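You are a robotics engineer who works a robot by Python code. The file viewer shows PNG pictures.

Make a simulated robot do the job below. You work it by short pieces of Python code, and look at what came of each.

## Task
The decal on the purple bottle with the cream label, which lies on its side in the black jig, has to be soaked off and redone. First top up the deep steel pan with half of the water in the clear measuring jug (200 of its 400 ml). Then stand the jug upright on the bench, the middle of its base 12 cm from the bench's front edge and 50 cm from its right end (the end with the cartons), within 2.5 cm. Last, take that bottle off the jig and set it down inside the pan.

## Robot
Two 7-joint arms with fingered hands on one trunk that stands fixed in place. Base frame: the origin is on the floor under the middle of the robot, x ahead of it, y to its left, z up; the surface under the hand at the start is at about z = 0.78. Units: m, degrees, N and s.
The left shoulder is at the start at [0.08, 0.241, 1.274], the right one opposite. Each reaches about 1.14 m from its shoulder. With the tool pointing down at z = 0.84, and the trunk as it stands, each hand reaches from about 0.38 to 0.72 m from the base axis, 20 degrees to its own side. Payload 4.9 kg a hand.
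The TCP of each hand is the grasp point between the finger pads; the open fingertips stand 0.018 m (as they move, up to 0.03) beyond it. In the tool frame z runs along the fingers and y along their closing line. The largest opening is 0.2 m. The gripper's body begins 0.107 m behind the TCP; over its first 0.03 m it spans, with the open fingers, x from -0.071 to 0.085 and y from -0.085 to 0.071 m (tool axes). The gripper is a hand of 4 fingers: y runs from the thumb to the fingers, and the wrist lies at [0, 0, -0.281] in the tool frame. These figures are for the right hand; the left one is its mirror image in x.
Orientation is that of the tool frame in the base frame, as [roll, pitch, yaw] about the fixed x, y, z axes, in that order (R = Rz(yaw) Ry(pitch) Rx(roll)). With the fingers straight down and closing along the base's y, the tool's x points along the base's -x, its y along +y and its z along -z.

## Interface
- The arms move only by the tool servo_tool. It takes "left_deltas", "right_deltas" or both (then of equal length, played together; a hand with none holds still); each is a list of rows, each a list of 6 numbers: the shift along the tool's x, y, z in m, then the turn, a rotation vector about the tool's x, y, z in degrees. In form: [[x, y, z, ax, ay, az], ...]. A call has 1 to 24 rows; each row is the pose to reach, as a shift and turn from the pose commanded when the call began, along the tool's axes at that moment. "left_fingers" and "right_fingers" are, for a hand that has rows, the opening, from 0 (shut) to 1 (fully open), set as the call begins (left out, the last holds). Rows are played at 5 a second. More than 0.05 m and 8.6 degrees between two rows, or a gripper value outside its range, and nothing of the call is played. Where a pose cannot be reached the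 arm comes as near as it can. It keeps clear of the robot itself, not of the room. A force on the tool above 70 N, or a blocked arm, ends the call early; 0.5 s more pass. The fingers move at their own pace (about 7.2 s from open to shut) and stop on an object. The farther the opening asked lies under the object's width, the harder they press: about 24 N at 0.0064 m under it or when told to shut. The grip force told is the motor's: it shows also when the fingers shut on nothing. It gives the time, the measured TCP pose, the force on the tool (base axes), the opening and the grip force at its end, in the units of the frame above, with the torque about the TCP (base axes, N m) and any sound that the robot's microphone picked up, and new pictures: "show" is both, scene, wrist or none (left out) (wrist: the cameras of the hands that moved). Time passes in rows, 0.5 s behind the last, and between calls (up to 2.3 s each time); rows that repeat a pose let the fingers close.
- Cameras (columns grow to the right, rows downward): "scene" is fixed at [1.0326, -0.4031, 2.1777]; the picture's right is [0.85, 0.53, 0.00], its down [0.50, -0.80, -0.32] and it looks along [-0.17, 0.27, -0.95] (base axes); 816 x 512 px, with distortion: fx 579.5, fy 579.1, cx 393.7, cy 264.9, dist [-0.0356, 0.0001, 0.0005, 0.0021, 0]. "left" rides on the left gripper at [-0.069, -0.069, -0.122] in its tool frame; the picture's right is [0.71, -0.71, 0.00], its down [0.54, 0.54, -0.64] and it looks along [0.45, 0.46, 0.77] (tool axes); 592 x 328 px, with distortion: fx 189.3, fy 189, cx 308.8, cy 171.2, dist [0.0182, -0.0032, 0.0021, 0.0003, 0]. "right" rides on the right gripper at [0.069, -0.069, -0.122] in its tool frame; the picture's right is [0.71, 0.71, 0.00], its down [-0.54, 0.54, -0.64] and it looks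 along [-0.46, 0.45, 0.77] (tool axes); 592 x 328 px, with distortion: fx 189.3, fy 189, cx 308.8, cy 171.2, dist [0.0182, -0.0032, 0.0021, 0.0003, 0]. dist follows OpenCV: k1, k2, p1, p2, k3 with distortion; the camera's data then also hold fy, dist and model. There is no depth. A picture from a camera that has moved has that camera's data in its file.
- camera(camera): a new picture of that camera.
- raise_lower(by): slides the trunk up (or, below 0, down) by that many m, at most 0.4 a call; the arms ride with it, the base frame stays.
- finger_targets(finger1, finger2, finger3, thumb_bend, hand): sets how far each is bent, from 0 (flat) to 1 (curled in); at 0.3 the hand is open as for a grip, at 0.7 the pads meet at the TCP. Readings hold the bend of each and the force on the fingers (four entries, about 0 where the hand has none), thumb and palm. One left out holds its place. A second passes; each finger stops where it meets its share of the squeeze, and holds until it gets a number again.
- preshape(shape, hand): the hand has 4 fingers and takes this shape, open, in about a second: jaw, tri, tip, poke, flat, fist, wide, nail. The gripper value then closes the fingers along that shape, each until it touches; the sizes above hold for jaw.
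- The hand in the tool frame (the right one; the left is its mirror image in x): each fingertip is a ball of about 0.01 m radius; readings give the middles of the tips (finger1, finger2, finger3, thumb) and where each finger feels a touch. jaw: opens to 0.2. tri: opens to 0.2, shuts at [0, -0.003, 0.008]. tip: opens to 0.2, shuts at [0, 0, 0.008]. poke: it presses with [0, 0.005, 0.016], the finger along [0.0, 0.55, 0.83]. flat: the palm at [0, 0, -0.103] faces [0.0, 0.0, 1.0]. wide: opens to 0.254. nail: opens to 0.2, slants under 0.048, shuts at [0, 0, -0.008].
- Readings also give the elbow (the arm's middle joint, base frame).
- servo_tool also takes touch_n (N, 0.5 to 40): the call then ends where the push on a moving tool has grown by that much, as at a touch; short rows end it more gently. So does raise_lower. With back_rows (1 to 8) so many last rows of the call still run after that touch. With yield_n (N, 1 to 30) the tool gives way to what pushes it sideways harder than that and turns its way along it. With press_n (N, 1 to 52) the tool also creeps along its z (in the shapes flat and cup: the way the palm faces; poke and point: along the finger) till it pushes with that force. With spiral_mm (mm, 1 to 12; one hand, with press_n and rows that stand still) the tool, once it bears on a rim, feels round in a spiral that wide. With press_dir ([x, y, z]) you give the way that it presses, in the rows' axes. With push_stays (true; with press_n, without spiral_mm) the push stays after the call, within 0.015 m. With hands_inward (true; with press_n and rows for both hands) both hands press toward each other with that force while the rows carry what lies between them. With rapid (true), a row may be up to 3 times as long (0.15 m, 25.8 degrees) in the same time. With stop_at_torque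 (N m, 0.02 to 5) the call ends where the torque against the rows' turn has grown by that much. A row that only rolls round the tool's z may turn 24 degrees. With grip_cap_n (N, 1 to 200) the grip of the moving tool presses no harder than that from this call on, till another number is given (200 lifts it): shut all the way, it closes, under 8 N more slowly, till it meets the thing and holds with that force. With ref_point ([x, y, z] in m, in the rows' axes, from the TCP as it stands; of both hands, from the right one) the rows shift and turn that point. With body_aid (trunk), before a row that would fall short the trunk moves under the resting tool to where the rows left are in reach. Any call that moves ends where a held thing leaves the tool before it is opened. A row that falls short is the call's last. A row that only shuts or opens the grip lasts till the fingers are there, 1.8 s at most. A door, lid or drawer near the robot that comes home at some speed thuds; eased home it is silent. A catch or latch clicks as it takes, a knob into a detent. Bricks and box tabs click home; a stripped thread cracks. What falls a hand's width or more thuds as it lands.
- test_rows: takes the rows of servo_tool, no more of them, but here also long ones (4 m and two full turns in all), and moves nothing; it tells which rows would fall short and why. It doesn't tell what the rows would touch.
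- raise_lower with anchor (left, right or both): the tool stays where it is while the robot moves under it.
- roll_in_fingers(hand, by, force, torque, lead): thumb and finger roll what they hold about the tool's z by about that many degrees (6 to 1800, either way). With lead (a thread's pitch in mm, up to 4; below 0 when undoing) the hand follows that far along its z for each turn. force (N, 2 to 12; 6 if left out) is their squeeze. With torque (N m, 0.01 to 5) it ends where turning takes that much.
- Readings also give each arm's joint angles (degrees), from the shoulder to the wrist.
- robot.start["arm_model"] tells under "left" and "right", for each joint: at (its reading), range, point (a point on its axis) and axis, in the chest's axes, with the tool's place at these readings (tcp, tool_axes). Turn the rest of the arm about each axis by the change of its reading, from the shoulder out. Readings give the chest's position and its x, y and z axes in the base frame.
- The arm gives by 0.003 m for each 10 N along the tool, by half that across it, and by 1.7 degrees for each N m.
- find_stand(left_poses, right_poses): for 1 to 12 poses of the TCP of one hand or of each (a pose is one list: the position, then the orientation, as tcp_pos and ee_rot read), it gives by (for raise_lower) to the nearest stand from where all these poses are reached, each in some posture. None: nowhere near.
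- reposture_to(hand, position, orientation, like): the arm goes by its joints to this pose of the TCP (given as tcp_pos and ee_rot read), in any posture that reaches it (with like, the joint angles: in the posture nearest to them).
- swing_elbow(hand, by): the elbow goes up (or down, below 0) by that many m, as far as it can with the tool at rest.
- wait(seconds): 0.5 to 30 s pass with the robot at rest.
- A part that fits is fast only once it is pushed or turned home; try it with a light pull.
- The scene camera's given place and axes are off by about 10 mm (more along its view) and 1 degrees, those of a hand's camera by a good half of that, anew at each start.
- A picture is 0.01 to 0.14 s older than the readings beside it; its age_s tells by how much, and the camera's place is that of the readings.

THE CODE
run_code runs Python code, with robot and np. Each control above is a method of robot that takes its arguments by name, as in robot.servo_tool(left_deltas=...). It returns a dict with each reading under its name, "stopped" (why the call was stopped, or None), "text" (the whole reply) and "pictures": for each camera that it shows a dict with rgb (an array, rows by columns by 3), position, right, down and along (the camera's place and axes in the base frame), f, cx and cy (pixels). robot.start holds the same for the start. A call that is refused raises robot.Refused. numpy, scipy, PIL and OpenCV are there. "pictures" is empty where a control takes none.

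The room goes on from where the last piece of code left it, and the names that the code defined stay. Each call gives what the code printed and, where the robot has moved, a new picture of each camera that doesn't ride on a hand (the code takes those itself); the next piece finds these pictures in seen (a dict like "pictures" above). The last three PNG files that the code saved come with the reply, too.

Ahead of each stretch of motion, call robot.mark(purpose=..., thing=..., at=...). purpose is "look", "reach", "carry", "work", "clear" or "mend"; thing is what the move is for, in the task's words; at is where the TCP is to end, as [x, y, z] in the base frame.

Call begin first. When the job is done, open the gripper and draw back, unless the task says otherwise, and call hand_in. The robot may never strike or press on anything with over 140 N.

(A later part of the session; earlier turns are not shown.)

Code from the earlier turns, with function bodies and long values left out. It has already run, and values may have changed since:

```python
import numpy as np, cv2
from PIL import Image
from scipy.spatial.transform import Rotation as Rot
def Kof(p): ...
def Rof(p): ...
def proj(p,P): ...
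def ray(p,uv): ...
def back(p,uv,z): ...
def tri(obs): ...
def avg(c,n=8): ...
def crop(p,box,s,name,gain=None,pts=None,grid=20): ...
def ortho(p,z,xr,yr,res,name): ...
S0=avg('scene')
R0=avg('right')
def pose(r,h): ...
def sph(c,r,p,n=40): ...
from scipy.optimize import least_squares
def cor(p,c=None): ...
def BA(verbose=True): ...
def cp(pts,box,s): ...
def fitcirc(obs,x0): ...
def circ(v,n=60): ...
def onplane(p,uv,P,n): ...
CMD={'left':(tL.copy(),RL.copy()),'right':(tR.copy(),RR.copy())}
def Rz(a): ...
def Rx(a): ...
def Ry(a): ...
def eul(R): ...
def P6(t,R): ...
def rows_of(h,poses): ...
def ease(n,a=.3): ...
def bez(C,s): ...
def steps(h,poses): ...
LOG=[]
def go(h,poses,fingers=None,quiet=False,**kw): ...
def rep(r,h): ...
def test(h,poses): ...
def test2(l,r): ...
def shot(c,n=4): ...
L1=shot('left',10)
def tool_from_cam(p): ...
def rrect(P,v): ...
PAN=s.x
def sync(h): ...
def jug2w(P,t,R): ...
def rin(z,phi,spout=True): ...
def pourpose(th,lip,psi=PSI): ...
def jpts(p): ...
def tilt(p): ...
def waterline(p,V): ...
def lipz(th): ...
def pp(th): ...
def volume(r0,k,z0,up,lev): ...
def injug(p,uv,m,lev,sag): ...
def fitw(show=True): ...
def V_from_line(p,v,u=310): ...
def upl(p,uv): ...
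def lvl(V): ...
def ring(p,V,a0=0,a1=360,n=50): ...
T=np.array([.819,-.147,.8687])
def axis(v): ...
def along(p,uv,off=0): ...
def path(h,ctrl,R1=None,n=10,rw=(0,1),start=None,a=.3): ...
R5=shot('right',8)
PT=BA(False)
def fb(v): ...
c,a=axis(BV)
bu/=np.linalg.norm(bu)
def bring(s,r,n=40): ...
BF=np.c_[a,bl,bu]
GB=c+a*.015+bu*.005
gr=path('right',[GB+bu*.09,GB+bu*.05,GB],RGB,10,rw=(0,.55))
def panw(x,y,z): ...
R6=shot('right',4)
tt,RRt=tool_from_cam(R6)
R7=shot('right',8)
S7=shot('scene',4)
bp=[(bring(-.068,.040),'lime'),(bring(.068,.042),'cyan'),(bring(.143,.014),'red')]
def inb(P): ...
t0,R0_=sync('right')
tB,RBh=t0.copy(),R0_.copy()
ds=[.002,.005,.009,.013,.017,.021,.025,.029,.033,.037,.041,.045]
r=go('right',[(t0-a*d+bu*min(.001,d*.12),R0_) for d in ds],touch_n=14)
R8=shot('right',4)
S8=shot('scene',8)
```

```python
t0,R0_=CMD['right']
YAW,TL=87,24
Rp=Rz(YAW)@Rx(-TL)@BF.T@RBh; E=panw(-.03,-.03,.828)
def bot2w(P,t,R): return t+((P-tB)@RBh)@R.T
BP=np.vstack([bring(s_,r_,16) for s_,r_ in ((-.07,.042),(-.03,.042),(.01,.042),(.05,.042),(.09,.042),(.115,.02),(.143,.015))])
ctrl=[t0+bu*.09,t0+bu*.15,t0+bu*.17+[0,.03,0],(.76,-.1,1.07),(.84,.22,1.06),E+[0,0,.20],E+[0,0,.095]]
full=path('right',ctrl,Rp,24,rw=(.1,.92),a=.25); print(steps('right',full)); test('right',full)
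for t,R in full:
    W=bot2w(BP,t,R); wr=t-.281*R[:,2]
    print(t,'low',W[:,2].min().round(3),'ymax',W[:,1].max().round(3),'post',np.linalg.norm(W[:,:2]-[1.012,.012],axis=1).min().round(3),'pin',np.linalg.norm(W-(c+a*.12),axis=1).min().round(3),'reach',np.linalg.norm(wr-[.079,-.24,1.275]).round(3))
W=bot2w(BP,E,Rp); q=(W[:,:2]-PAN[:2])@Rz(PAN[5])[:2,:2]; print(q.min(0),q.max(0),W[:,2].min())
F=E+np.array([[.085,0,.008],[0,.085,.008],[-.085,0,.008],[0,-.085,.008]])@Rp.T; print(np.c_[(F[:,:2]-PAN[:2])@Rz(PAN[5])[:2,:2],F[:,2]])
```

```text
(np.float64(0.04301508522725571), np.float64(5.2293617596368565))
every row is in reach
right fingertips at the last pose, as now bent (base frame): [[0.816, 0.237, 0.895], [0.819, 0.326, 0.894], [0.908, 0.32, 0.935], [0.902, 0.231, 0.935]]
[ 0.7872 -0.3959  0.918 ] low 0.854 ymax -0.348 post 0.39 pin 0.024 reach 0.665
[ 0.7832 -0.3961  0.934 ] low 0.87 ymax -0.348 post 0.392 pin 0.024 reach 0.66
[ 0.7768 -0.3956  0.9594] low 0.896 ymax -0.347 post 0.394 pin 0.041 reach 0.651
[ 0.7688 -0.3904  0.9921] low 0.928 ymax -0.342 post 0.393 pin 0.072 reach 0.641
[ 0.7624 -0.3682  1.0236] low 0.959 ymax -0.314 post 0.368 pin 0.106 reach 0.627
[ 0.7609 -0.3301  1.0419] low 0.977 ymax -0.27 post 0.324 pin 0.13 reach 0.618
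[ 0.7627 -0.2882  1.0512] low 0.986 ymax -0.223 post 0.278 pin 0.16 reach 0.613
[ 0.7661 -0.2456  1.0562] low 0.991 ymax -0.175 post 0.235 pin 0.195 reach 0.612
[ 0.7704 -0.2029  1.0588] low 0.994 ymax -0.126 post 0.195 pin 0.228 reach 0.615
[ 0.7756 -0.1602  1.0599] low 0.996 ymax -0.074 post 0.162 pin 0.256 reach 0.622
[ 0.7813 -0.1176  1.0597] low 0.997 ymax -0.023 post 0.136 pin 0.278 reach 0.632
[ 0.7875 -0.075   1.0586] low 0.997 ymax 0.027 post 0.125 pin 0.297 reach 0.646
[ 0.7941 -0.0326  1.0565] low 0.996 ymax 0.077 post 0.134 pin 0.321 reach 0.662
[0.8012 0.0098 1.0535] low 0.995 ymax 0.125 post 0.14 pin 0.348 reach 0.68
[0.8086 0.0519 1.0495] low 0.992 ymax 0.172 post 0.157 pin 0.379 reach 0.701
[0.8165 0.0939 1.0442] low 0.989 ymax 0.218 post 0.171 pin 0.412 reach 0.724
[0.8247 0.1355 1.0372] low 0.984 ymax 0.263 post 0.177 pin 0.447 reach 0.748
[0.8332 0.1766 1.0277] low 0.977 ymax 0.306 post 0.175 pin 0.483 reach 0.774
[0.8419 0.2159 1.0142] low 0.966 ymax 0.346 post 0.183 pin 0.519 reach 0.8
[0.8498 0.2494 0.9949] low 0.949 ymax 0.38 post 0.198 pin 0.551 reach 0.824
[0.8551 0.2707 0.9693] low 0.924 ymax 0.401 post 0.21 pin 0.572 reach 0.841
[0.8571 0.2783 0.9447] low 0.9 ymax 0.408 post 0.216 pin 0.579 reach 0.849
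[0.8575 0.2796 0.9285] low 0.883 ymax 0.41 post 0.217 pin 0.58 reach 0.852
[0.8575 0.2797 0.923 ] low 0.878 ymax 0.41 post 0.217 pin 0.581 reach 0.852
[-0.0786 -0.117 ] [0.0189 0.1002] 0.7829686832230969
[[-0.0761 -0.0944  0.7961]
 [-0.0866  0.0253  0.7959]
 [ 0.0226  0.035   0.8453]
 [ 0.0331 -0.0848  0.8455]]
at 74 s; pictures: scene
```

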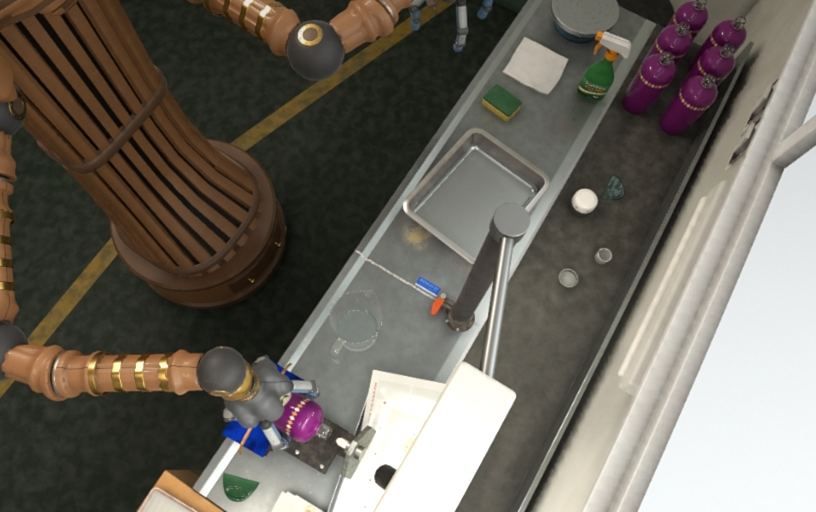

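```python
t8,R8_=tool_from_cam(R8)
print('thumb',(onplane(cor(R8),[(134,100),(219,100)],t8+0.011*R8_[:,0],R8_[:,0])-t8)@R8_)
print('f1',(onplane(cor(R8),[(457,105),(402,88)],t8-0.011*R8_[:,1],R8_[:,1])-t8)@R8_)
t1_,R1_=tool_from_cam(L1); print('left at .151',(onplane(cor(L1),[(158,109),(200,77)],t1_-0.011*R1_[:,1],R1_[:,1])-t1_)@R1_)
from scipy.spatial import cKDTree
def rr(hx,hy,r,z):
    P=[]
    for sx,sy,a0 in ((1,1,0),(-1,1,90),(-1,-1,180),(1,-1,270)):
        t=np.radians(np.linspace(a0,a0+90,18)); P+=list(np.c_[sx*(hx-r)+r*np.cos(t),sy*(hy-r)+r*np.sin(t)])
    for s_ in (1,-1):
        P+=[(s_*hx,y) for y in np.arange(-hy+r,hy-r,.002)]+[(x,s_*hy) for x in np.arange(-hx+r,hx-r,.002)]
    P=np.array(P); return np.c_[PAN[:2]+P@Rz(PAN[5])[:2,:2].T,np.full(len(P),z)]
WALL=np.vstack([rr(h,h+.031,.022,z) for z in np.arange(.786,.8461,.002) for h in [np.interp(z,[.786,.792,.80,.846],[.096,.101,.103,.115])]]+[rr(h,h+.031,.022+h-.115,.846) for h in np.arange(.117,.131,.002)])
KD=cKDTree(WALL)
def handsph(tip):
    S=[]; Jt=np.array([[tip,.008,.0105],[tip+.016,-.017,.012],[.094,-.055,.015],[.061,-.115,.016]])
    for d in ([1,0],[0,1],[-1,0],[0,-1]):
        for p_,q_ in zip(Jt,Jt[1:]):
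            for u in np.linspace(0,1,5): m=p_+(q_-p_)*u; S.append([m[0]*d[0],m[0]*d[1],m[1],m[2]])
    S.append([.069,-.069,-.128,.022]); return np.array(S)
HS=handsph(.081)
BS=np.vstack([bring(s_,r_,40) for s_,r_ in ((-.07,.04),(-.066,.042),(.09,.042),(.105,.034),(.143,.015))])
def evalp(x,y,yaw,tl,pitch=0):
    R=Rz(yaw)@Ry(-pitch)@Rx(-tl)@BF.T@RBh; t=panw(x,y,.828); W=bot2w(BS,t,R); dz=.782-W[:,2].min(); t[2]+=dz; W[:,2]+=dz
    Hh=t+HS[:,:3]@R.T; wr=t-.281*R[:,2]
    return np.linalg.norm(wr[:2]-[.079,-.24]),(KD.query(Hh)[0]-HS[:,3]).min(),KD.query(W)[0].min(),(Hh[:,2]-HS[:,3]).min()-.782,t,R
for tl in (22,25,27):
  for yaw in (76,82,88,95,105,115,125,135):
    best=None
    for x in np.arange(-.024,.021,.004):
        for y in np.arange(-.044,0,.004):
            e=evalp(x,y,yaw,tl)
            if e[1]>.005 and e[2]>.006 and (best is None or e[0]<best[2][0]): best=(x,y,e[:4])
    print(tl,yaw,None if best is None else np.r_[best[0],best[1],best[2]])
```

```text
thumb [[ 0.011  -0.0885 -0.0571]
 [ 0.011  -0.0715 -0.0234]]
f1 [[ 0.0863 -0.011  -0.0563]
 [ 0.0799 -0.011  -0.0226]]
left at .151 [[-0.0933 -0.011  -0.0584]
 [-0.0953 -0.011  -0.0205]]
22 76 [-0.004  -0.036   0.8823  0.0085  0.0065  0.0062]
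22 82 [-0.012  -0.036   0.8683  0.007   0.0074  0.0062]
22 88 [-0.004  -0.036   0.8665  0.0084  0.0065  0.0062]
22 95 [ 0.     -0.032   0.8647  0.0062  0.0096  0.0062]
22 105 [ 0.008  -0.028   0.8653  0.0075  0.0139  0.0062]
22 115 [ 0.012  -0.024   0.8664  0.0064  0.0162  0.0062]
22 125 [ 0.012  -0.02    0.868   0.0077  0.0091  0.0062]
22 135 None
25 76 [-0.004  -0.036   0.874   0.0061  0.0065  0.0037]
25 82 [-0.008  -0.036   0.8617  0.0085  0.0074  0.0037]
25 88 [-0.004  -0.036   0.856   0.0061  0.0064  0.0037]
25 95 [ 0.004  -0.032   0.856   0.0077  0.0098  0.0037]
25 105 [ 0.008  -0.028   0.8526  0.0052  0.0141  0.0037]
25 115 [ 0.012  -0.024   0.853   0.0058  0.0161  0.0037]
25 125 [ 0.012  -0.02    0.8545  0.0056  0.009   0.0037]
25 135 None
27 76 [ 0.     -0.036   0.8714  0.0086  0.0064  0.0019]
27 82 [-0.008  -0.036   0.8556  0.0071  0.0075  0.0019]
27 88 [ 0.     -0.036   0.852   0.0085  0.0064  0.0019]
27 95 [ 0.004  -0.036   0.8457  0.0062  0.0061  0.0019]
27 105 [ 0.012  -0.028   0.8473  0.0064  0.0143  0.0019]
27 115 [ 0.016  -0.02    0.85    0.0084  0.0121  0.0019]
27 125 None
27 135 None
at 74 s; pictures: none, as the robot has not moved
```

```python
def handsph(tip):
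    S=[]; Jt=np.array([[tip,.008,.0105],[tip+.011,-.02,.012],[.093,-.057,.015],[.061,-.115,.016]])
    for d in ([1,0],[0,1],[-1,0],[0,-1]):
        for p_,q_ in zip(Jt,Jt[1:]):
            for u in np.linspace(0,1,7): m=p_+(q_-p_)*u; S.append([m[0]*d[0],m[0]*d[1],m[1],m[2]])
    S.append([.069,-.069,-.128,.022]); return np.array(S)
HS=handsph(.081)
for cand in [(.003,-.031,95,26),(.005,-.03,98,26),(.008,-.029,100,26),(.002,-.031,92,26)]:
    e=evalp(*cand); print(cand,np.array(e[:4]),e[4])
e=evalp(.006,-.03,98,26); E,Rp=e[4],e[5]
ctrl=[t0+bu*.09,t0+bu*.15,t0+bu*.17+[0,.03,0],(.75,-.1,1.06),(.80,.12,1.05),(E[0]-.025,E[1]-.04,1.01),(E[0],E[1],.96)]
full=path('right',ctrl,Rp,24,rw=(.1,.92),a=.25); print(steps('right',full)); test('right',full)
for t,R in full[3::2]:
    W=bot2w(BP,t,R); wr=t-.281*R[:,2]
    print(t,'low',W[:,2].min().round(3),'ymax',W[:,1].max().round(3),'post',np.linalg.norm(W[:,:2]-[1.012,.012],axis=1).min().round(3),'reach',np.linalg.norm(wr-[.079,-.24,1.275]).round(3))
for d in (.004,.008,.012,.016): print(d,robot.test_rows(right_deltas=rows_of('right',full[1::2]+[(full[-1][0]+d*np.array([.8,.6,0]),Rp)]))['text'].split('\n')[0])
```

```text
(0.003, -0.031, 95, 26) [0.8522 0.0065 0.0107 0.0028] [0.8901 0.2741 0.8279]
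(0.005, -0.03, 98, 26) [0.8511 0.0062 0.0116 0.0028] [0.8922 0.2748 0.8279]
(0.008, -0.029, 100, 26) [0.852  0.0079 0.0126 0.0028] [0.8953 0.2753 0.8279]
(0.002, -0.031, 92, 26) [0.8551 0.0079 0.0109 0.0028] [0.8891 0.2742 0.8279]
(np.float64(0.04114652627424428), np.float64(5.881476121545799))
every row is in reach
right fingertips at the last pose, as now bent (base frame): [[0.861, 0.225, 0.931], [0.847, 0.313, 0.93], [0.934, 0.324, 0.974], [0.946, 0.235, 0.974]]
[ 0.7695 -0.3915  0.9887] low 0.925 ymax -0.343 post 0.394 reach 0.642
[ 0.7586 -0.3371  1.0392] low 0.974 ymax -0.276 post 0.33 reach 0.614
[ 0.7603 -0.2562  1.0527] low 0.987 ymax -0.184 post 0.245 reach 0.601
[ 0.7676 -0.1743  1.0547] low 0.99 ymax -0.082 post 0.177 reach 0.604
[ 0.7786 -0.0928  1.0516] low 0.988 ymax 0.016 post 0.143 reach 0.621
[ 0.7931 -0.0121  1.0449] low 0.985 ymax 0.109 post 0.15 reach 0.651
[0.8115 0.0675 1.0349] low 0.979 ymax 0.196 post 0.167 reach 0.691
[0.8345 0.1451 1.0202] low 0.969 ymax 0.276 post 0.15 reach 0.74
[0.8618 0.2154 0.9989] low 0.953 ymax 0.346 post 0.16 reach 0.794
[0.885  0.2611 0.9734] low 0.928 ymax 0.391 post 0.187 reach 0.839
[0.8932 0.2746 0.96  ] low 0.915 ymax 0.405 post 0.197 reach 0.854
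0.004 every row is in reach
0.008 every row is in reach
0.012 every row is in reach
0.016 right hand would fall short: row 13 (row 13: the arm is stretched; short by 0.005 m and 0.0 degrees; no clear posture reaches the last pose from here; it does with the tool turned by [22.0, -18.0, 10.0] degrees about the base axes; with body_aid the robot looks for a place from which the rows are in reach)
at 74 s; pictures: scene
```

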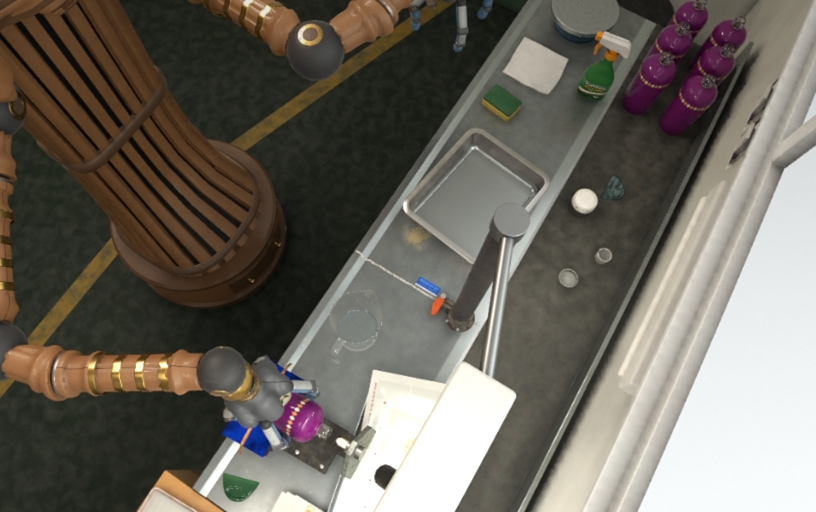

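```python
robot.mark(purpose='carry',thing='purple bottle with the cream label',at=E.tolist())
r=go('right',full); print(r['left_contact_force'],r['left_elbow'])
R9=shot('right',6); S9=shot('scene',6); t9,R9_=tool_from_cam(R9); print(t9,t9-full[-1][0],Rot.from_matrix(R9_@Rp.T).as_rotvec(degrees=True))
pp_=[(rr(.115,.146,.022,.845)[::4],'red'),(rr(.130,.161,.035,.845)[::4],'lime'),(bot2w(np.vstack([bring(-.07,.04),bring(.068,.042),bring(.143,.014)]),t9,R9_),'cyan')]
crop(cor(R9),(0,0,592,328),3,'a.png',pts=pp_); crop(cor(S9),(380,100,580,290),6,'b.png',pts=pp_)
```

```text
stopped: None
time_s: 79.8
right_tcp_pos: [0.8948, 0.2752, 0.9602]
right_ee_rot: [-160.3, 18.0, -123.8]
right_contact_force: [-0.5, -0.5, -6.5]
right_wrist_torque: [0.01, 0.0, 0.0]
right_width: 0.1117
right_grasp_force: 24.1
right_shape: jaw
right_bend: [0.48, 0.47, 0.48, 0.47]
right_finger forces: [27.7, 24.0, 23.3, 0.0, 26.0, 0.1]
right_fingertips: [[0.0657, 0.0026, 0.0078], [0.0034, 0.066, 0.0081], [-0.0637, -0.0026, 0.0084], [0.0, -0.0647, 0.0074]]
right_touch: [[0.0611, -0.0008, 0.0077], [-0.001, 0.0614, 0.0097], [-0.0595, 0.002, 0.0092], [0.0046, -0.0614, 0.0078]]
right_joint angles: [-20.1, 85.6, -89.8, 33.3, 66.9, -68.4, -84.9]
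right_elbow: [0.4866, -0.048, 1.2458]
right joints allow a turn about the tool's z of: [260.0, -80.0]
trunk travel left (down, up): [-0.292, 0.548]
chest position: [0.0075, 0.0021, 1.2777]
[-0.8, 0.6, -0.2] [0.5239, 0.1807, 1.2784]
[0.8952 0.2742 0.9604] [ 0.0021 -0.0004  0.0004] [-0.2895 -0.0435  0.0681]
at 80 s; pictures: scene, a.png, b.png
```

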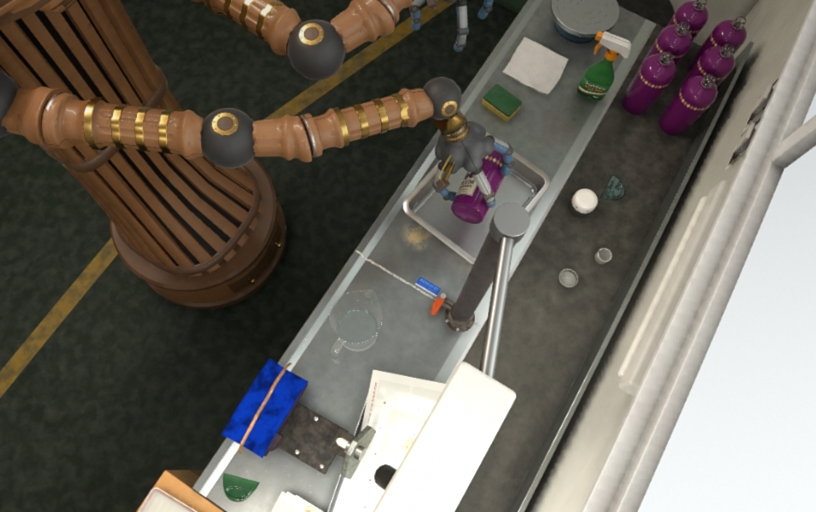

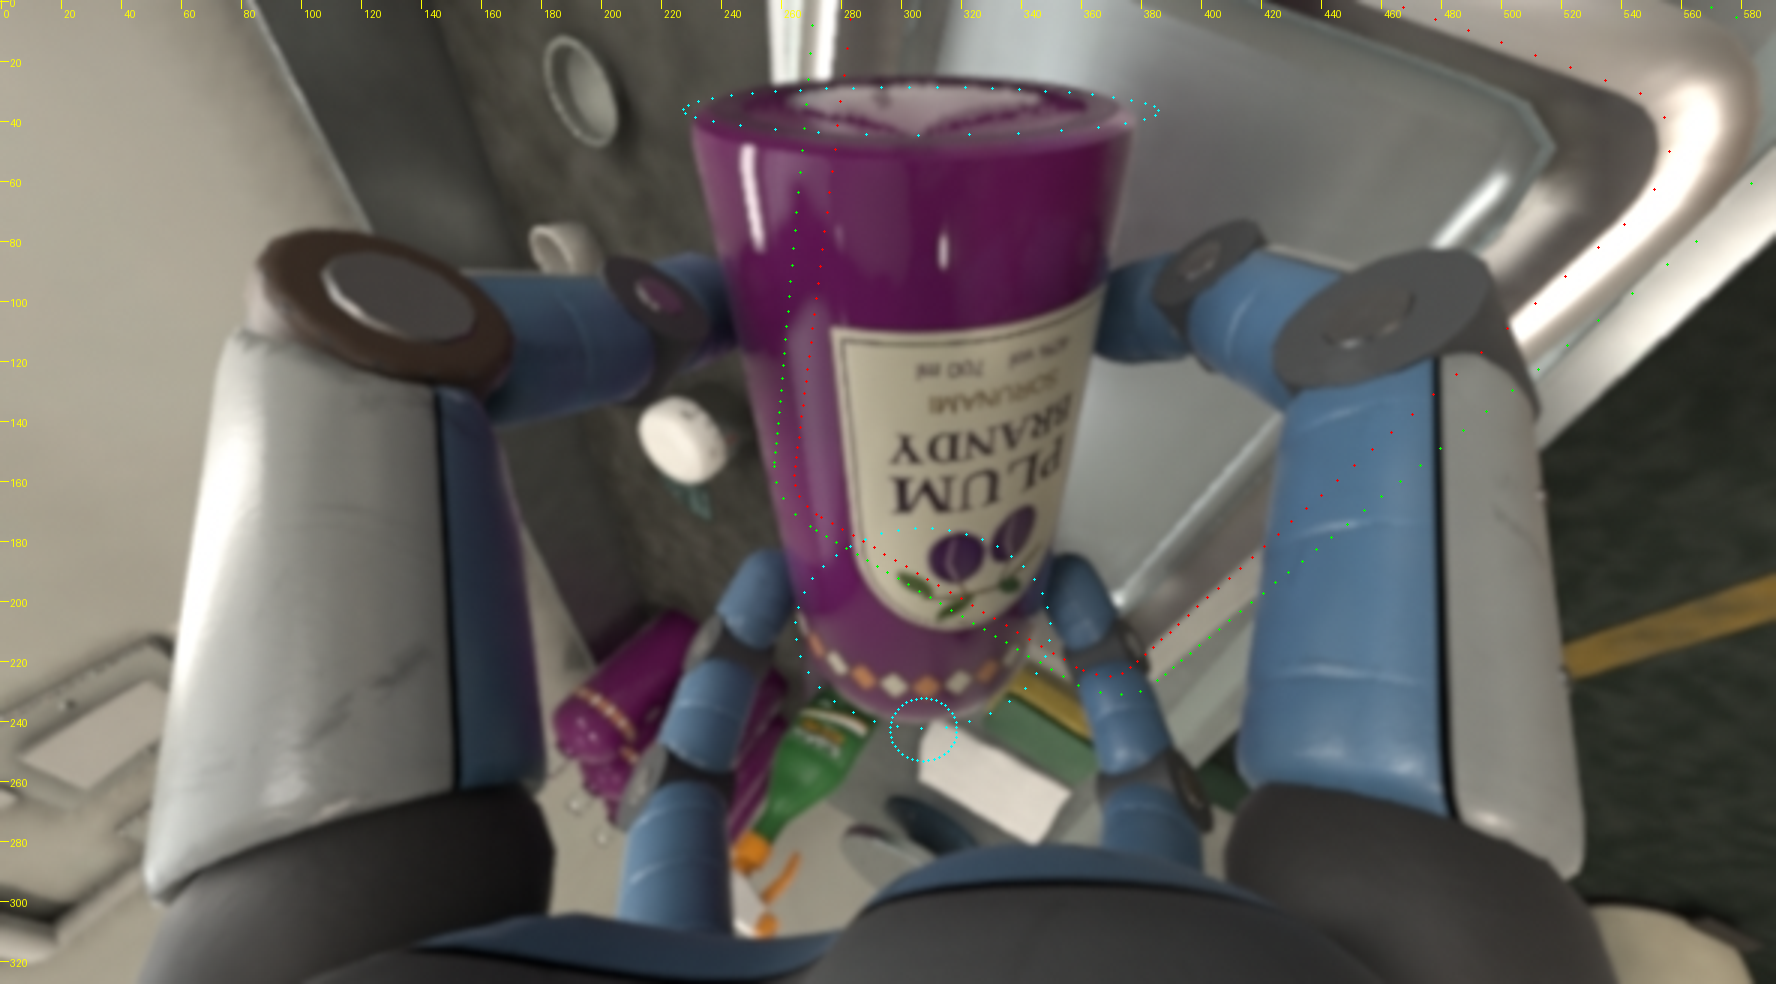

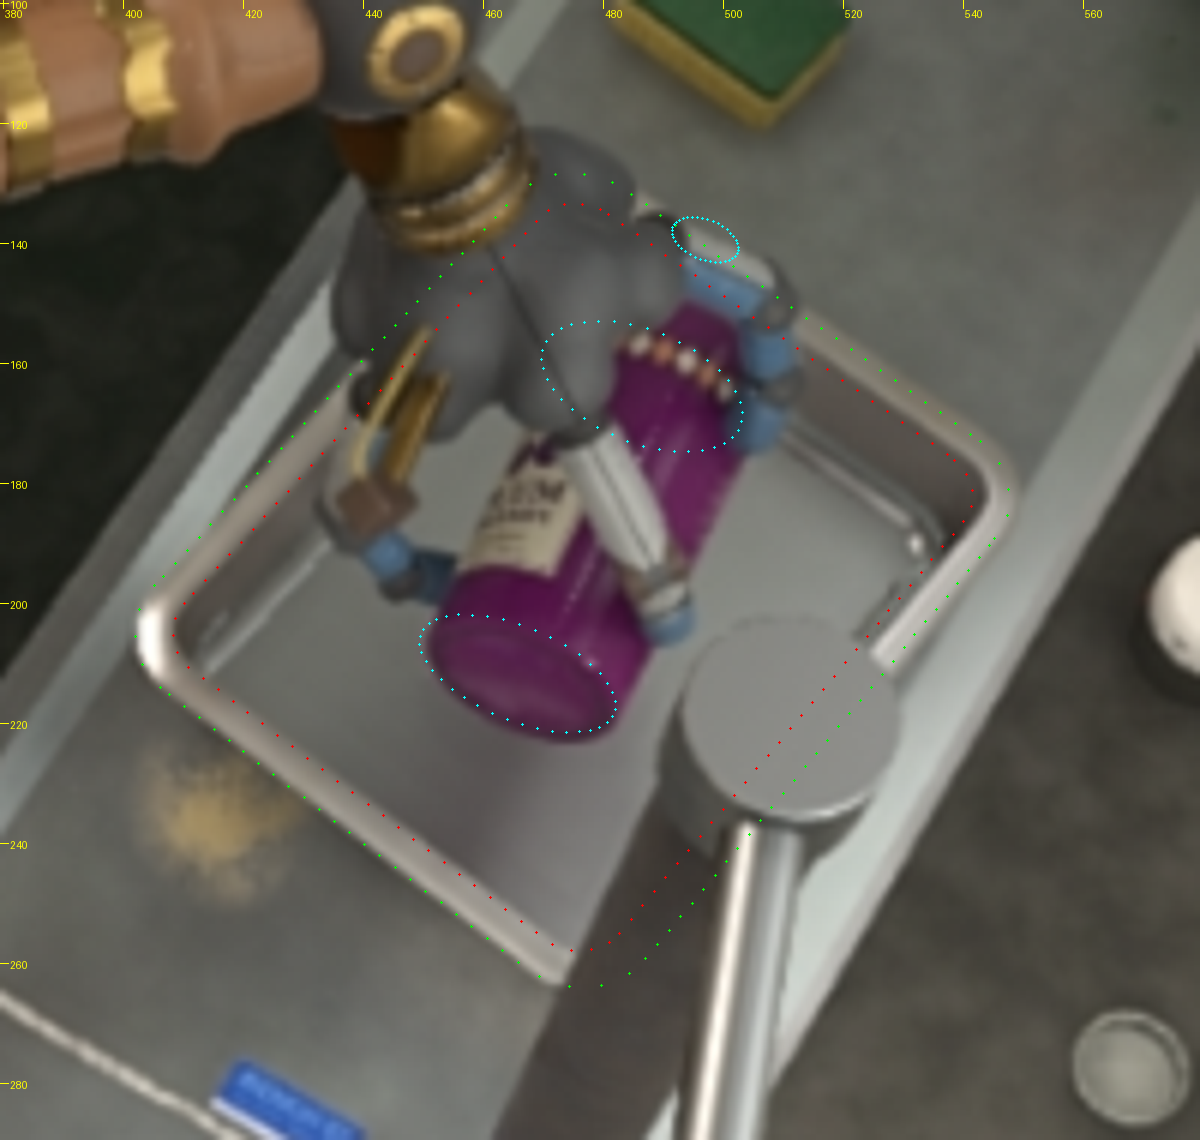

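```python
robot.mark(purpose='carry',thing='purple bottle with the cream label',at=[.895,.274,.835])
r=robot.raise_lower(by=-.085); print(r['stopped'],r['time_s'],r['right_tcp_pos'],r['right_contact_force'],r['right_finger forces'])
if not r['stopped']:
    r=robot.raise_lower(by=-.052,touch_n=6); rep(r,'right')
R10=shot('right',4); S10=shot('scene',4); t10,R10_=tool_from_cam(R10); print(t10,r['left_tcp_pos'],r['left_contact_force'])
crop(cor(R10),(0,0,592,328),3,'a.png'); crop(cor(S10),(380,100,580,290),6,'b.png',pts=pp_[:2])
```

```text
None 81.5 [0.8938, 0.2758, 0.8766] [-0.2, -0.1, -5.6] [27.7, 23.8, 23.4, 0.0, 26.1, 0.0]
stopped: the force on the tool changed by as much as was asked; the commanded pose is now the measured one
time_s: 84.3
right_tcp_pos: [0.8941, 0.277, 0.8431]
right_ee_rot: [-160.5, 18.3, -123.9]
right_contact_force: [0.5, -0.8, -2.4]
right_wrist_torque: [0.19, -0.05, -0.04]
right_width: 0.1117
right_grasp_force: 24.2
right_shape: jaw
right_bend: [0.48, 0.47, 0.48, 0.47]
right_finger forces: [27.3, 24.4, 25.6, 0.1, 26.1, 0.0]
right_fingertips: [[0.0657, 0.0026, 0.0078], [0.0034, 0.066, 0.0081], [-0.0637, -0.0026, 0.0084], [0.0, -0.0647, 0.0074]]
right_touch: [[0.0611, -0.0006, 0.0082], [-0.0013, 0.0625, 0.0085], [-0.0599, 0.0019, 0.0092], [0.0035, -0.0607, 0.0076]]
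right_joint angles: [-20.1, 86.2, -91.2, 33.1, 68.6, -67.8, -84.9]
right_elbow: [0.4854, -0.0459, 1.1293]
trunk travel left (down, up): [-0.177, 0.663]
chest position: [0.0064, 0.0023, 1.1592]
stopped: the force on the tool changed by as much as was asked; the commanded pose is now the measured one
[0.8949 0.2758 0.8453] [0.6245, 0.5859, 0.9299] [-0.7, -1.3, 0.1]
at 84 s; pictures: scene, a.png, b.png
```

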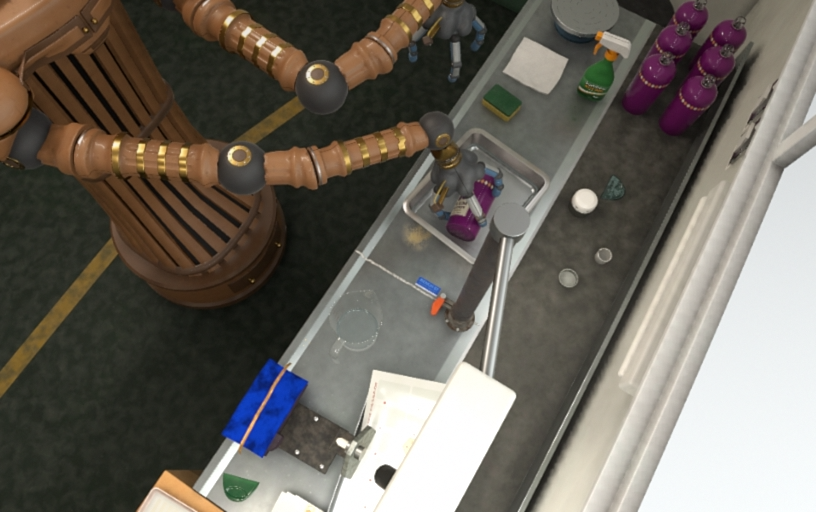

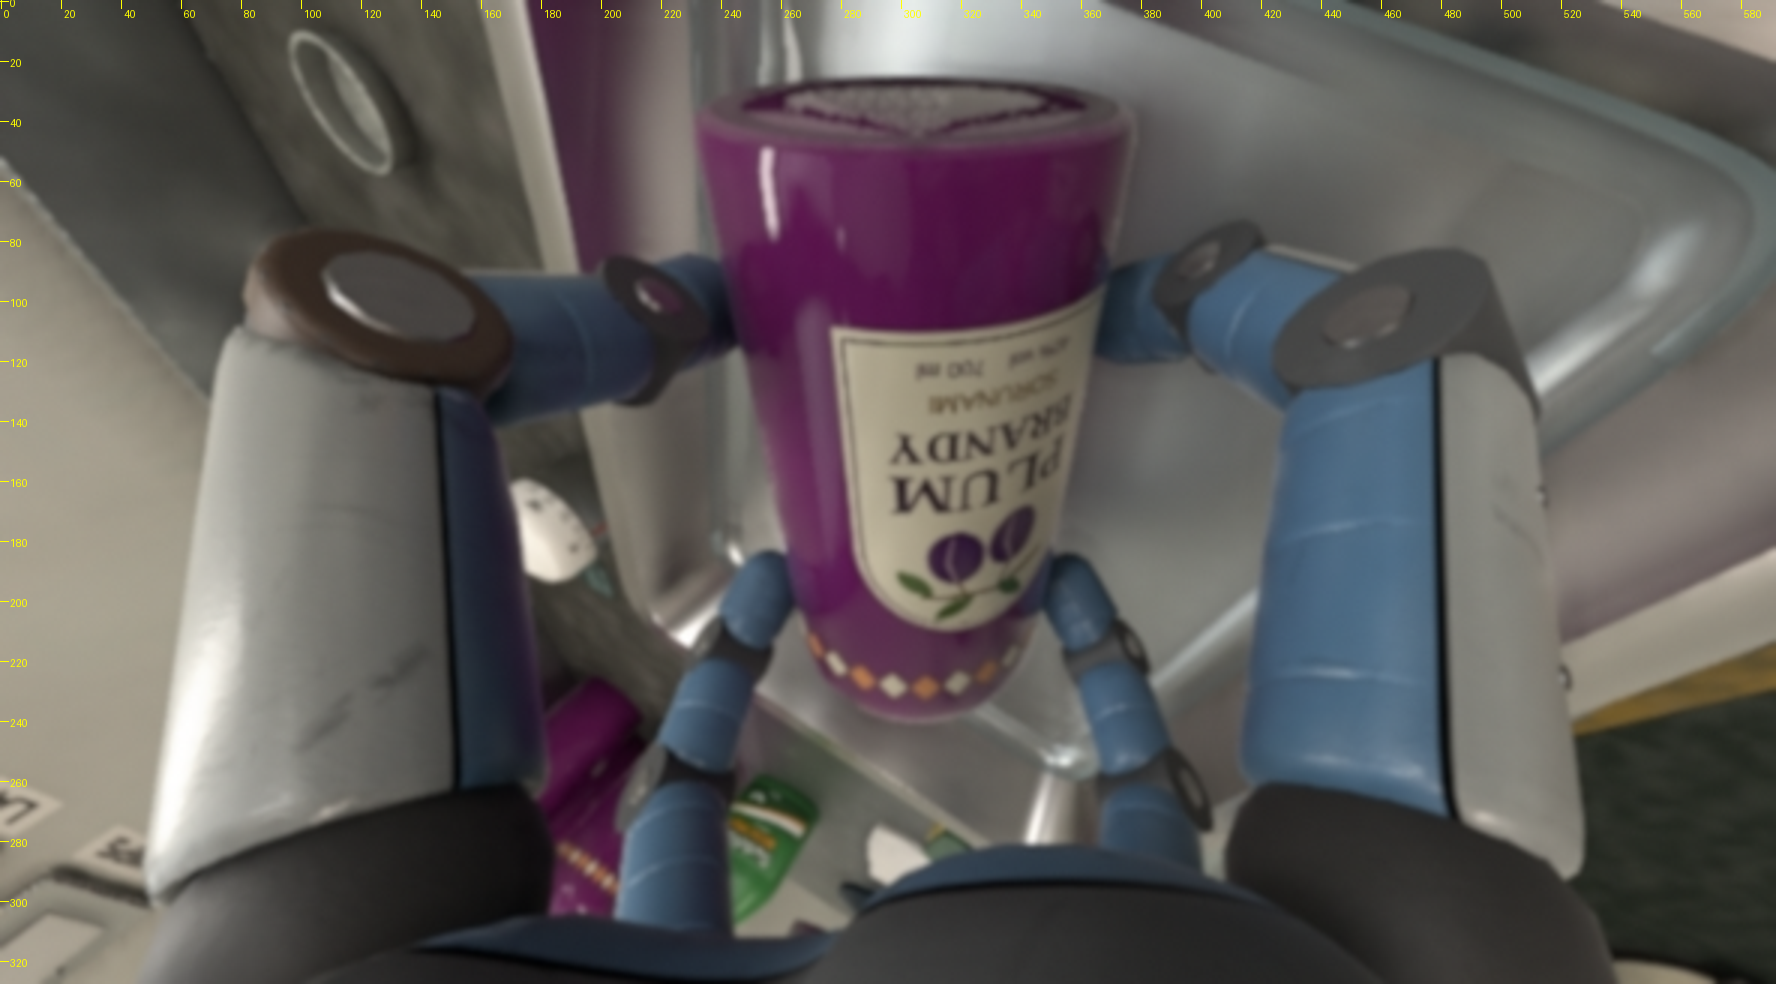

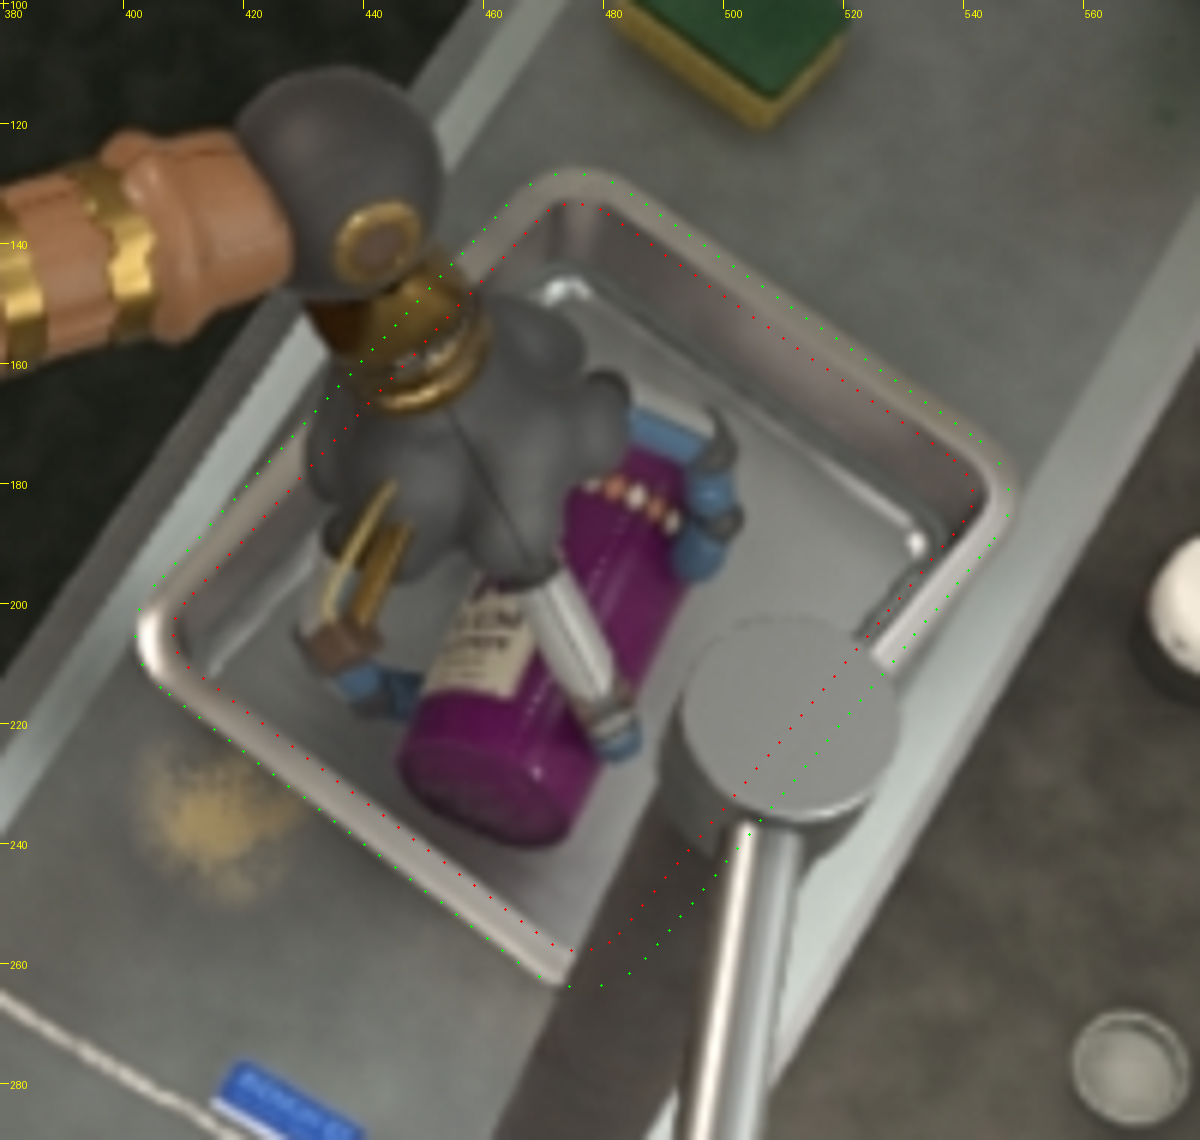

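```python
keys=['labelB','label','plum1','plum2','d0','d1','d2','d3','d4']
o7=cp([(820,331),(1117,291),(1016,560),(955,582),(854,710),(885,719),(922,722),(958,717),(989,705)],(0,0),3)
o10=cp([(830,328),(1104,284),(1012,535),(956,559),(863,678),(893,685),(926,687),(958,682),(987,672)],(0,0),3)
X=np.array([PT[k] for k in keys])
def pnp(p,uv):
    t,R=tool_from_cam(p)
    T_=lambda v,P: bot2w(c+(P-c)@Rot.from_rotvec(BF@v[3:]).as_matrix().T+BF@v[:3],t,R)
    s=least_squares(lambda v:np.r_[(proj(cor(p),T_(v,X))-uv).ravel(),v[1]/.002,v[5]/.01],np.zeros(6),x_scale=.01)
    print(s.x[:3],np.degrees(s.x[3:]),s.fun.std()); return s.x,T_
v7,_=pnp(R7,o7); v10,T_=pnp(R10,o10)
ax=T_(v10-v7,np.array([c-a*.066,c+a*.09])); print(ax,np.degrees(np.arcsin((ax[1,2]-ax[0,2])/.156)))
```

```text
[-0.0023 -0.0019 -0.001 ] [-1.902   0.048  -0.0922] 0.501327404319842
[-0.0015 -0.0021 -0.0104] [-2.9395  2.4997  0.2566] 0.4343190742964577
[[0.9092 0.1983 0.8358]
 [0.8895 0.3529 0.8291]] -2.4621719265253104
at 84 s; pictures: none, as the robot has not moved
```

```python
t0,R0_=sync('right')
d=ax[1]-ax[0]; d[2]=0; d/=np.linalg.norm(d); k=np.cross(d,[0,0,1.]); piv=ax[1]-[0,0,.042]
lev=[]
for f in (.25,.55,.85,1):
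    Q=Rot.from_rotvec(k*np.radians(2.4)*f).as_matrix(); lev.append((piv+Q@(t0-piv)-[0,0,.001*f],Q@R0_))
print(lev[-1][0]-t0)
robot.mark(purpose='carry',thing='purple bottle with the cream label',at=lev[-1][0].tolist())
r=go('right',lev,quiet=True); print(r['stopped'],r['right_tcp_pos'],r['right_contact_force'],r['right_wrist_torque'])
END=np.array([.74,.03,1.02])
if r['right_contact_force'][2]>-3.5:
    robot.mark(purpose='clear',thing='purple bottle with the cream label',at=END.tolist())
    r=go('right',[CMD['right']]*5,fingers=0.78)
R11=shot('right',3); S11=shot('scene',3)
crop(cor(R11),(0,0,592,328),2,'a.png'); crop(cor(S11),(380,100,580,290),5,'b.png',pts=pp_[:2])
t0,R0_=CMD['right']; u=-R0_[:,2]+[0,0,.35]; u/=np.linalg.norm(u)
ret=path('right',[t0+u*.09,t0+u*.14,t0+u*.17,END+[.03,.08,0],END],R0_,15); print(steps('right',ret)); test('right',ret)
HS=handsph(.087)
print([((KD.query(t+HS[:,:3]@R.T)[0]-HS[:,3]).min().round(3).item()) for t,R in ret])
```

```text
[ 0.0003 -0.0023 -0.0043]
None [0.8941, 0.2737, 0.8403] [0.3, -0.6, 0.2] [0.22, 0.02, -0.01]
stopped: None
time_s: 88.8
right_tcp_pos: [0.8955, 0.2748, 0.8401]
right_ee_rot: [-162.0, 20.4, -124.4]
right_contact_force: [-0.3, -0.6, -0.1]
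right_mean force: [0.15, -0.01, -0.09]
right_wrist_torque: [0.01, 0.02, -0.01]
right_width: 0.1576
right_grasp_force: 0.0
right_shape: jaw
right_bend: [0.39, 0.39, 0.39, 0.38]
right_finger forces: [0.1, 0.0, 0.1, 0.0, 0.0, 0.0]
right_fingertips: [[0.0876, -0.0002, 0.0085], [-0.0003, 0.0883, 0.0077], [-0.0882, 0.0, 0.0078], [0.0004, -0.088, 0.0081]]
right_joint angles: [-17.4, 85.5, -90.5, 37.2, 68.2, -66.5, -82.8]
right_elbow: [0.4961, -0.0696, 1.1234]
right joints allow a turn about the tool's z of: [260.0, -80.0]
trunk travel left (down, up): [-0.178, 0.662]
chest position: [0.006, 0.0019, 1.1589]
(np.float64(0.033300972145175266), np.float64(1.1572353960697054e-14))
every row is in reach
right fingertips at the last pose, as now bent (base frame): [[0.696, -0.038, 0.978], [0.679, 0.085, 0.983], [0.789, 0.098, 1.039], [0.806, -0.025, 1.034]]
[0.012, 0.014, 0.022, 0.035, 0.056, 0.077, 0.094, 0.11, 0.118, 0.125, 0.134, 0.147, 0.159, 0.168, 0.172]
at 89 s; pictures: scene, a.png, b.png
```

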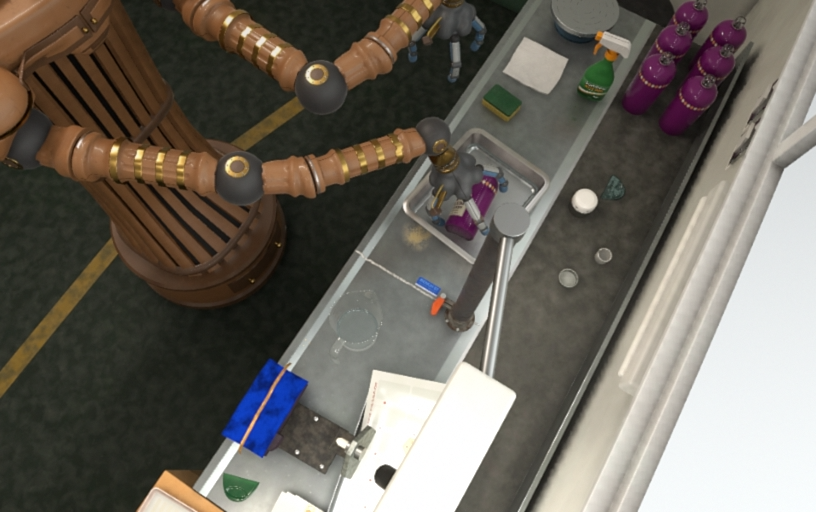

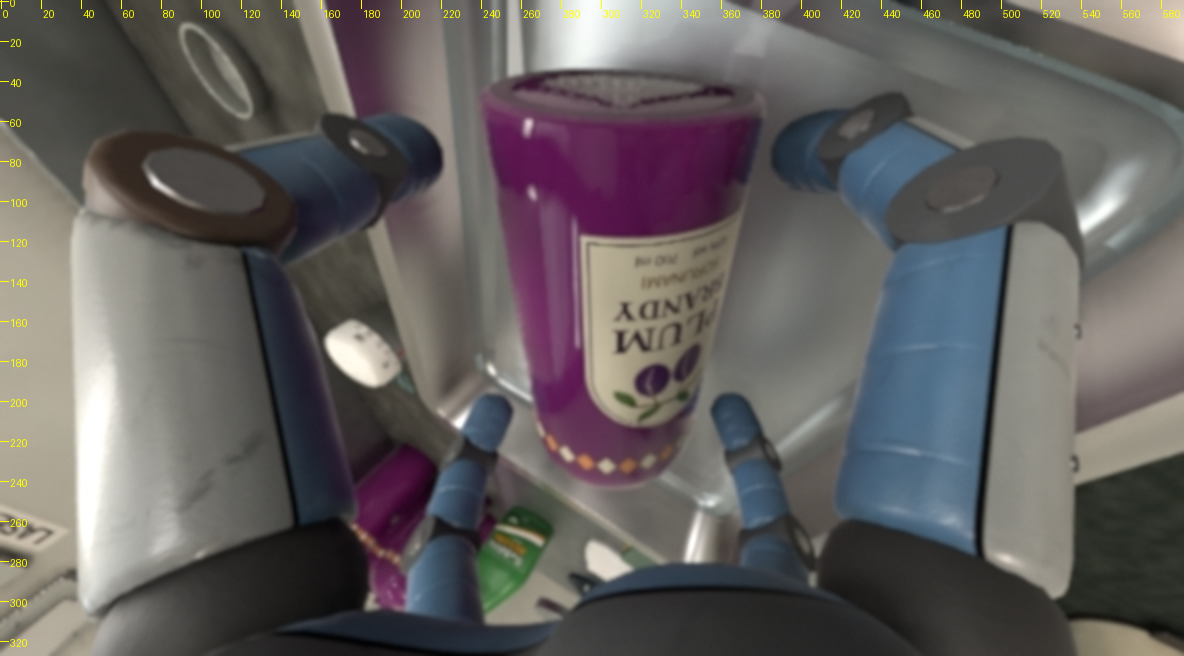

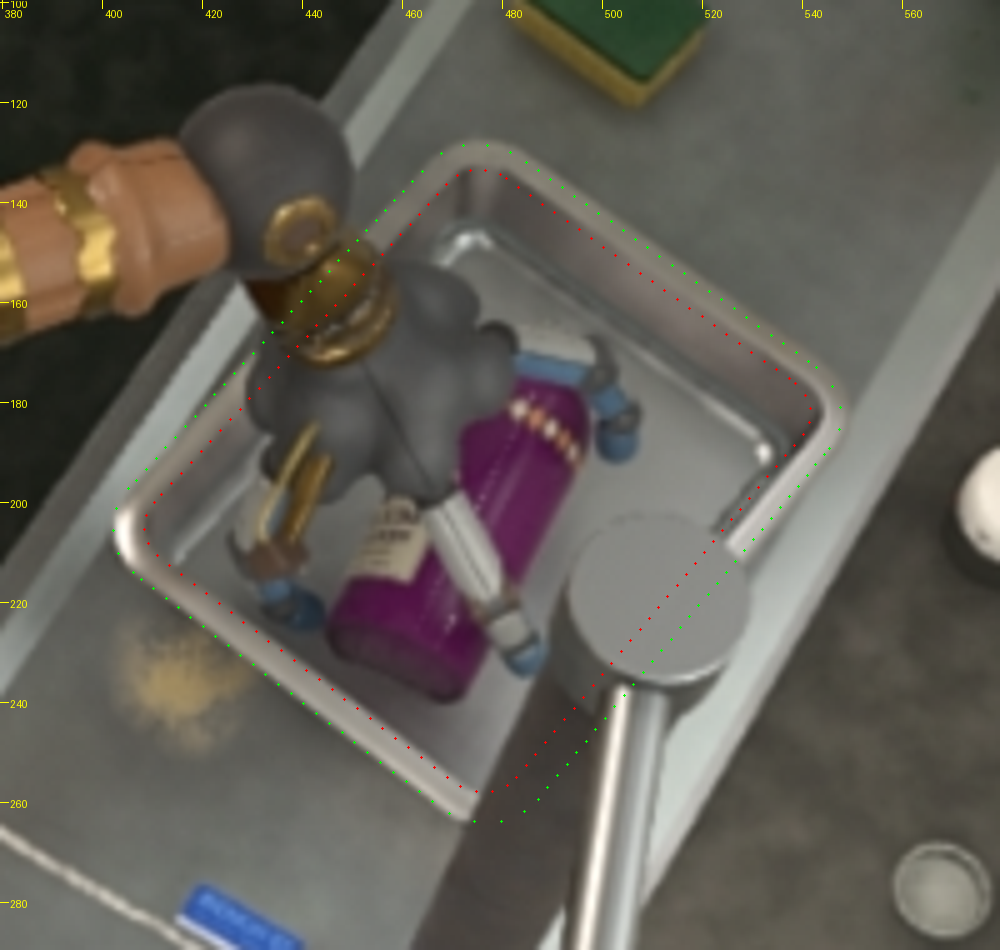

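```python
robot.mark(purpose='clear',thing='purple bottle with the cream label',at=END.tolist())
r=go('right',ret)
S12=shot('scene',6); R12=shot('right',4)
crop(cor(S12),(300,100,580,380),4,'a.png',pts=pp_[1:2]+[(circ([T[0],T[1],.78,.05]),'red')]); crop(cor(R12),(0,0,592,328),2,'b.png')
df=np.abs(S12['rgb'].astype(int)-S0['rgb']).astype(np.uint8); Image.fromarray(np.clip(df*3.,0,255).astype(np.uint8)).resize((1224,768)).save('c.png')
print([ [l for l in x['text'].split('\n') if 'sound' in l] for x in LOG if 'sound' in x['text']])
```

```text
stopped: None
time_s: 92.3
right_tcp_pos: [0.7381, 0.0308, 1.0161]
right_ee_rot: [-162.0, 20.2, -124.5]
right_contact_force: [0.8, -0.8, 0.3]
right_wrist_torque: [-0.01, -0.01, 0.03]
right_width: 0.1576
right_grasp_force: 0.1
right_shape: jaw
right_bend: [0.39, 0.39, 0.39, 0.38]
right_finger forces: [0.1, 0.1, 0.1, 0.0, 0.0, 0.0]
right_fingertips: [[0.0876, -0.0002, 0.0085], [-0.0003, 0.0883, 0.0077], [-0.0882, 0.0, 0.0078], [0.0004, -0.088, 0.0081]]
right_joint angles: [25.6, 97.5, -82.1, 104.9, 74.3, -85.3, -62.3]
right_elbow: [0.4976, -0.3952, 1.2241]
right joints allow a turn about the tool's z of: [250.0, -110.0]
trunk travel left (down, up): [-0.178, 0.662]
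chest position: [0.0051, 0.0013, 1.16]
[]
at 92 s; pictures: scene, a.png, b.png, c.png
```

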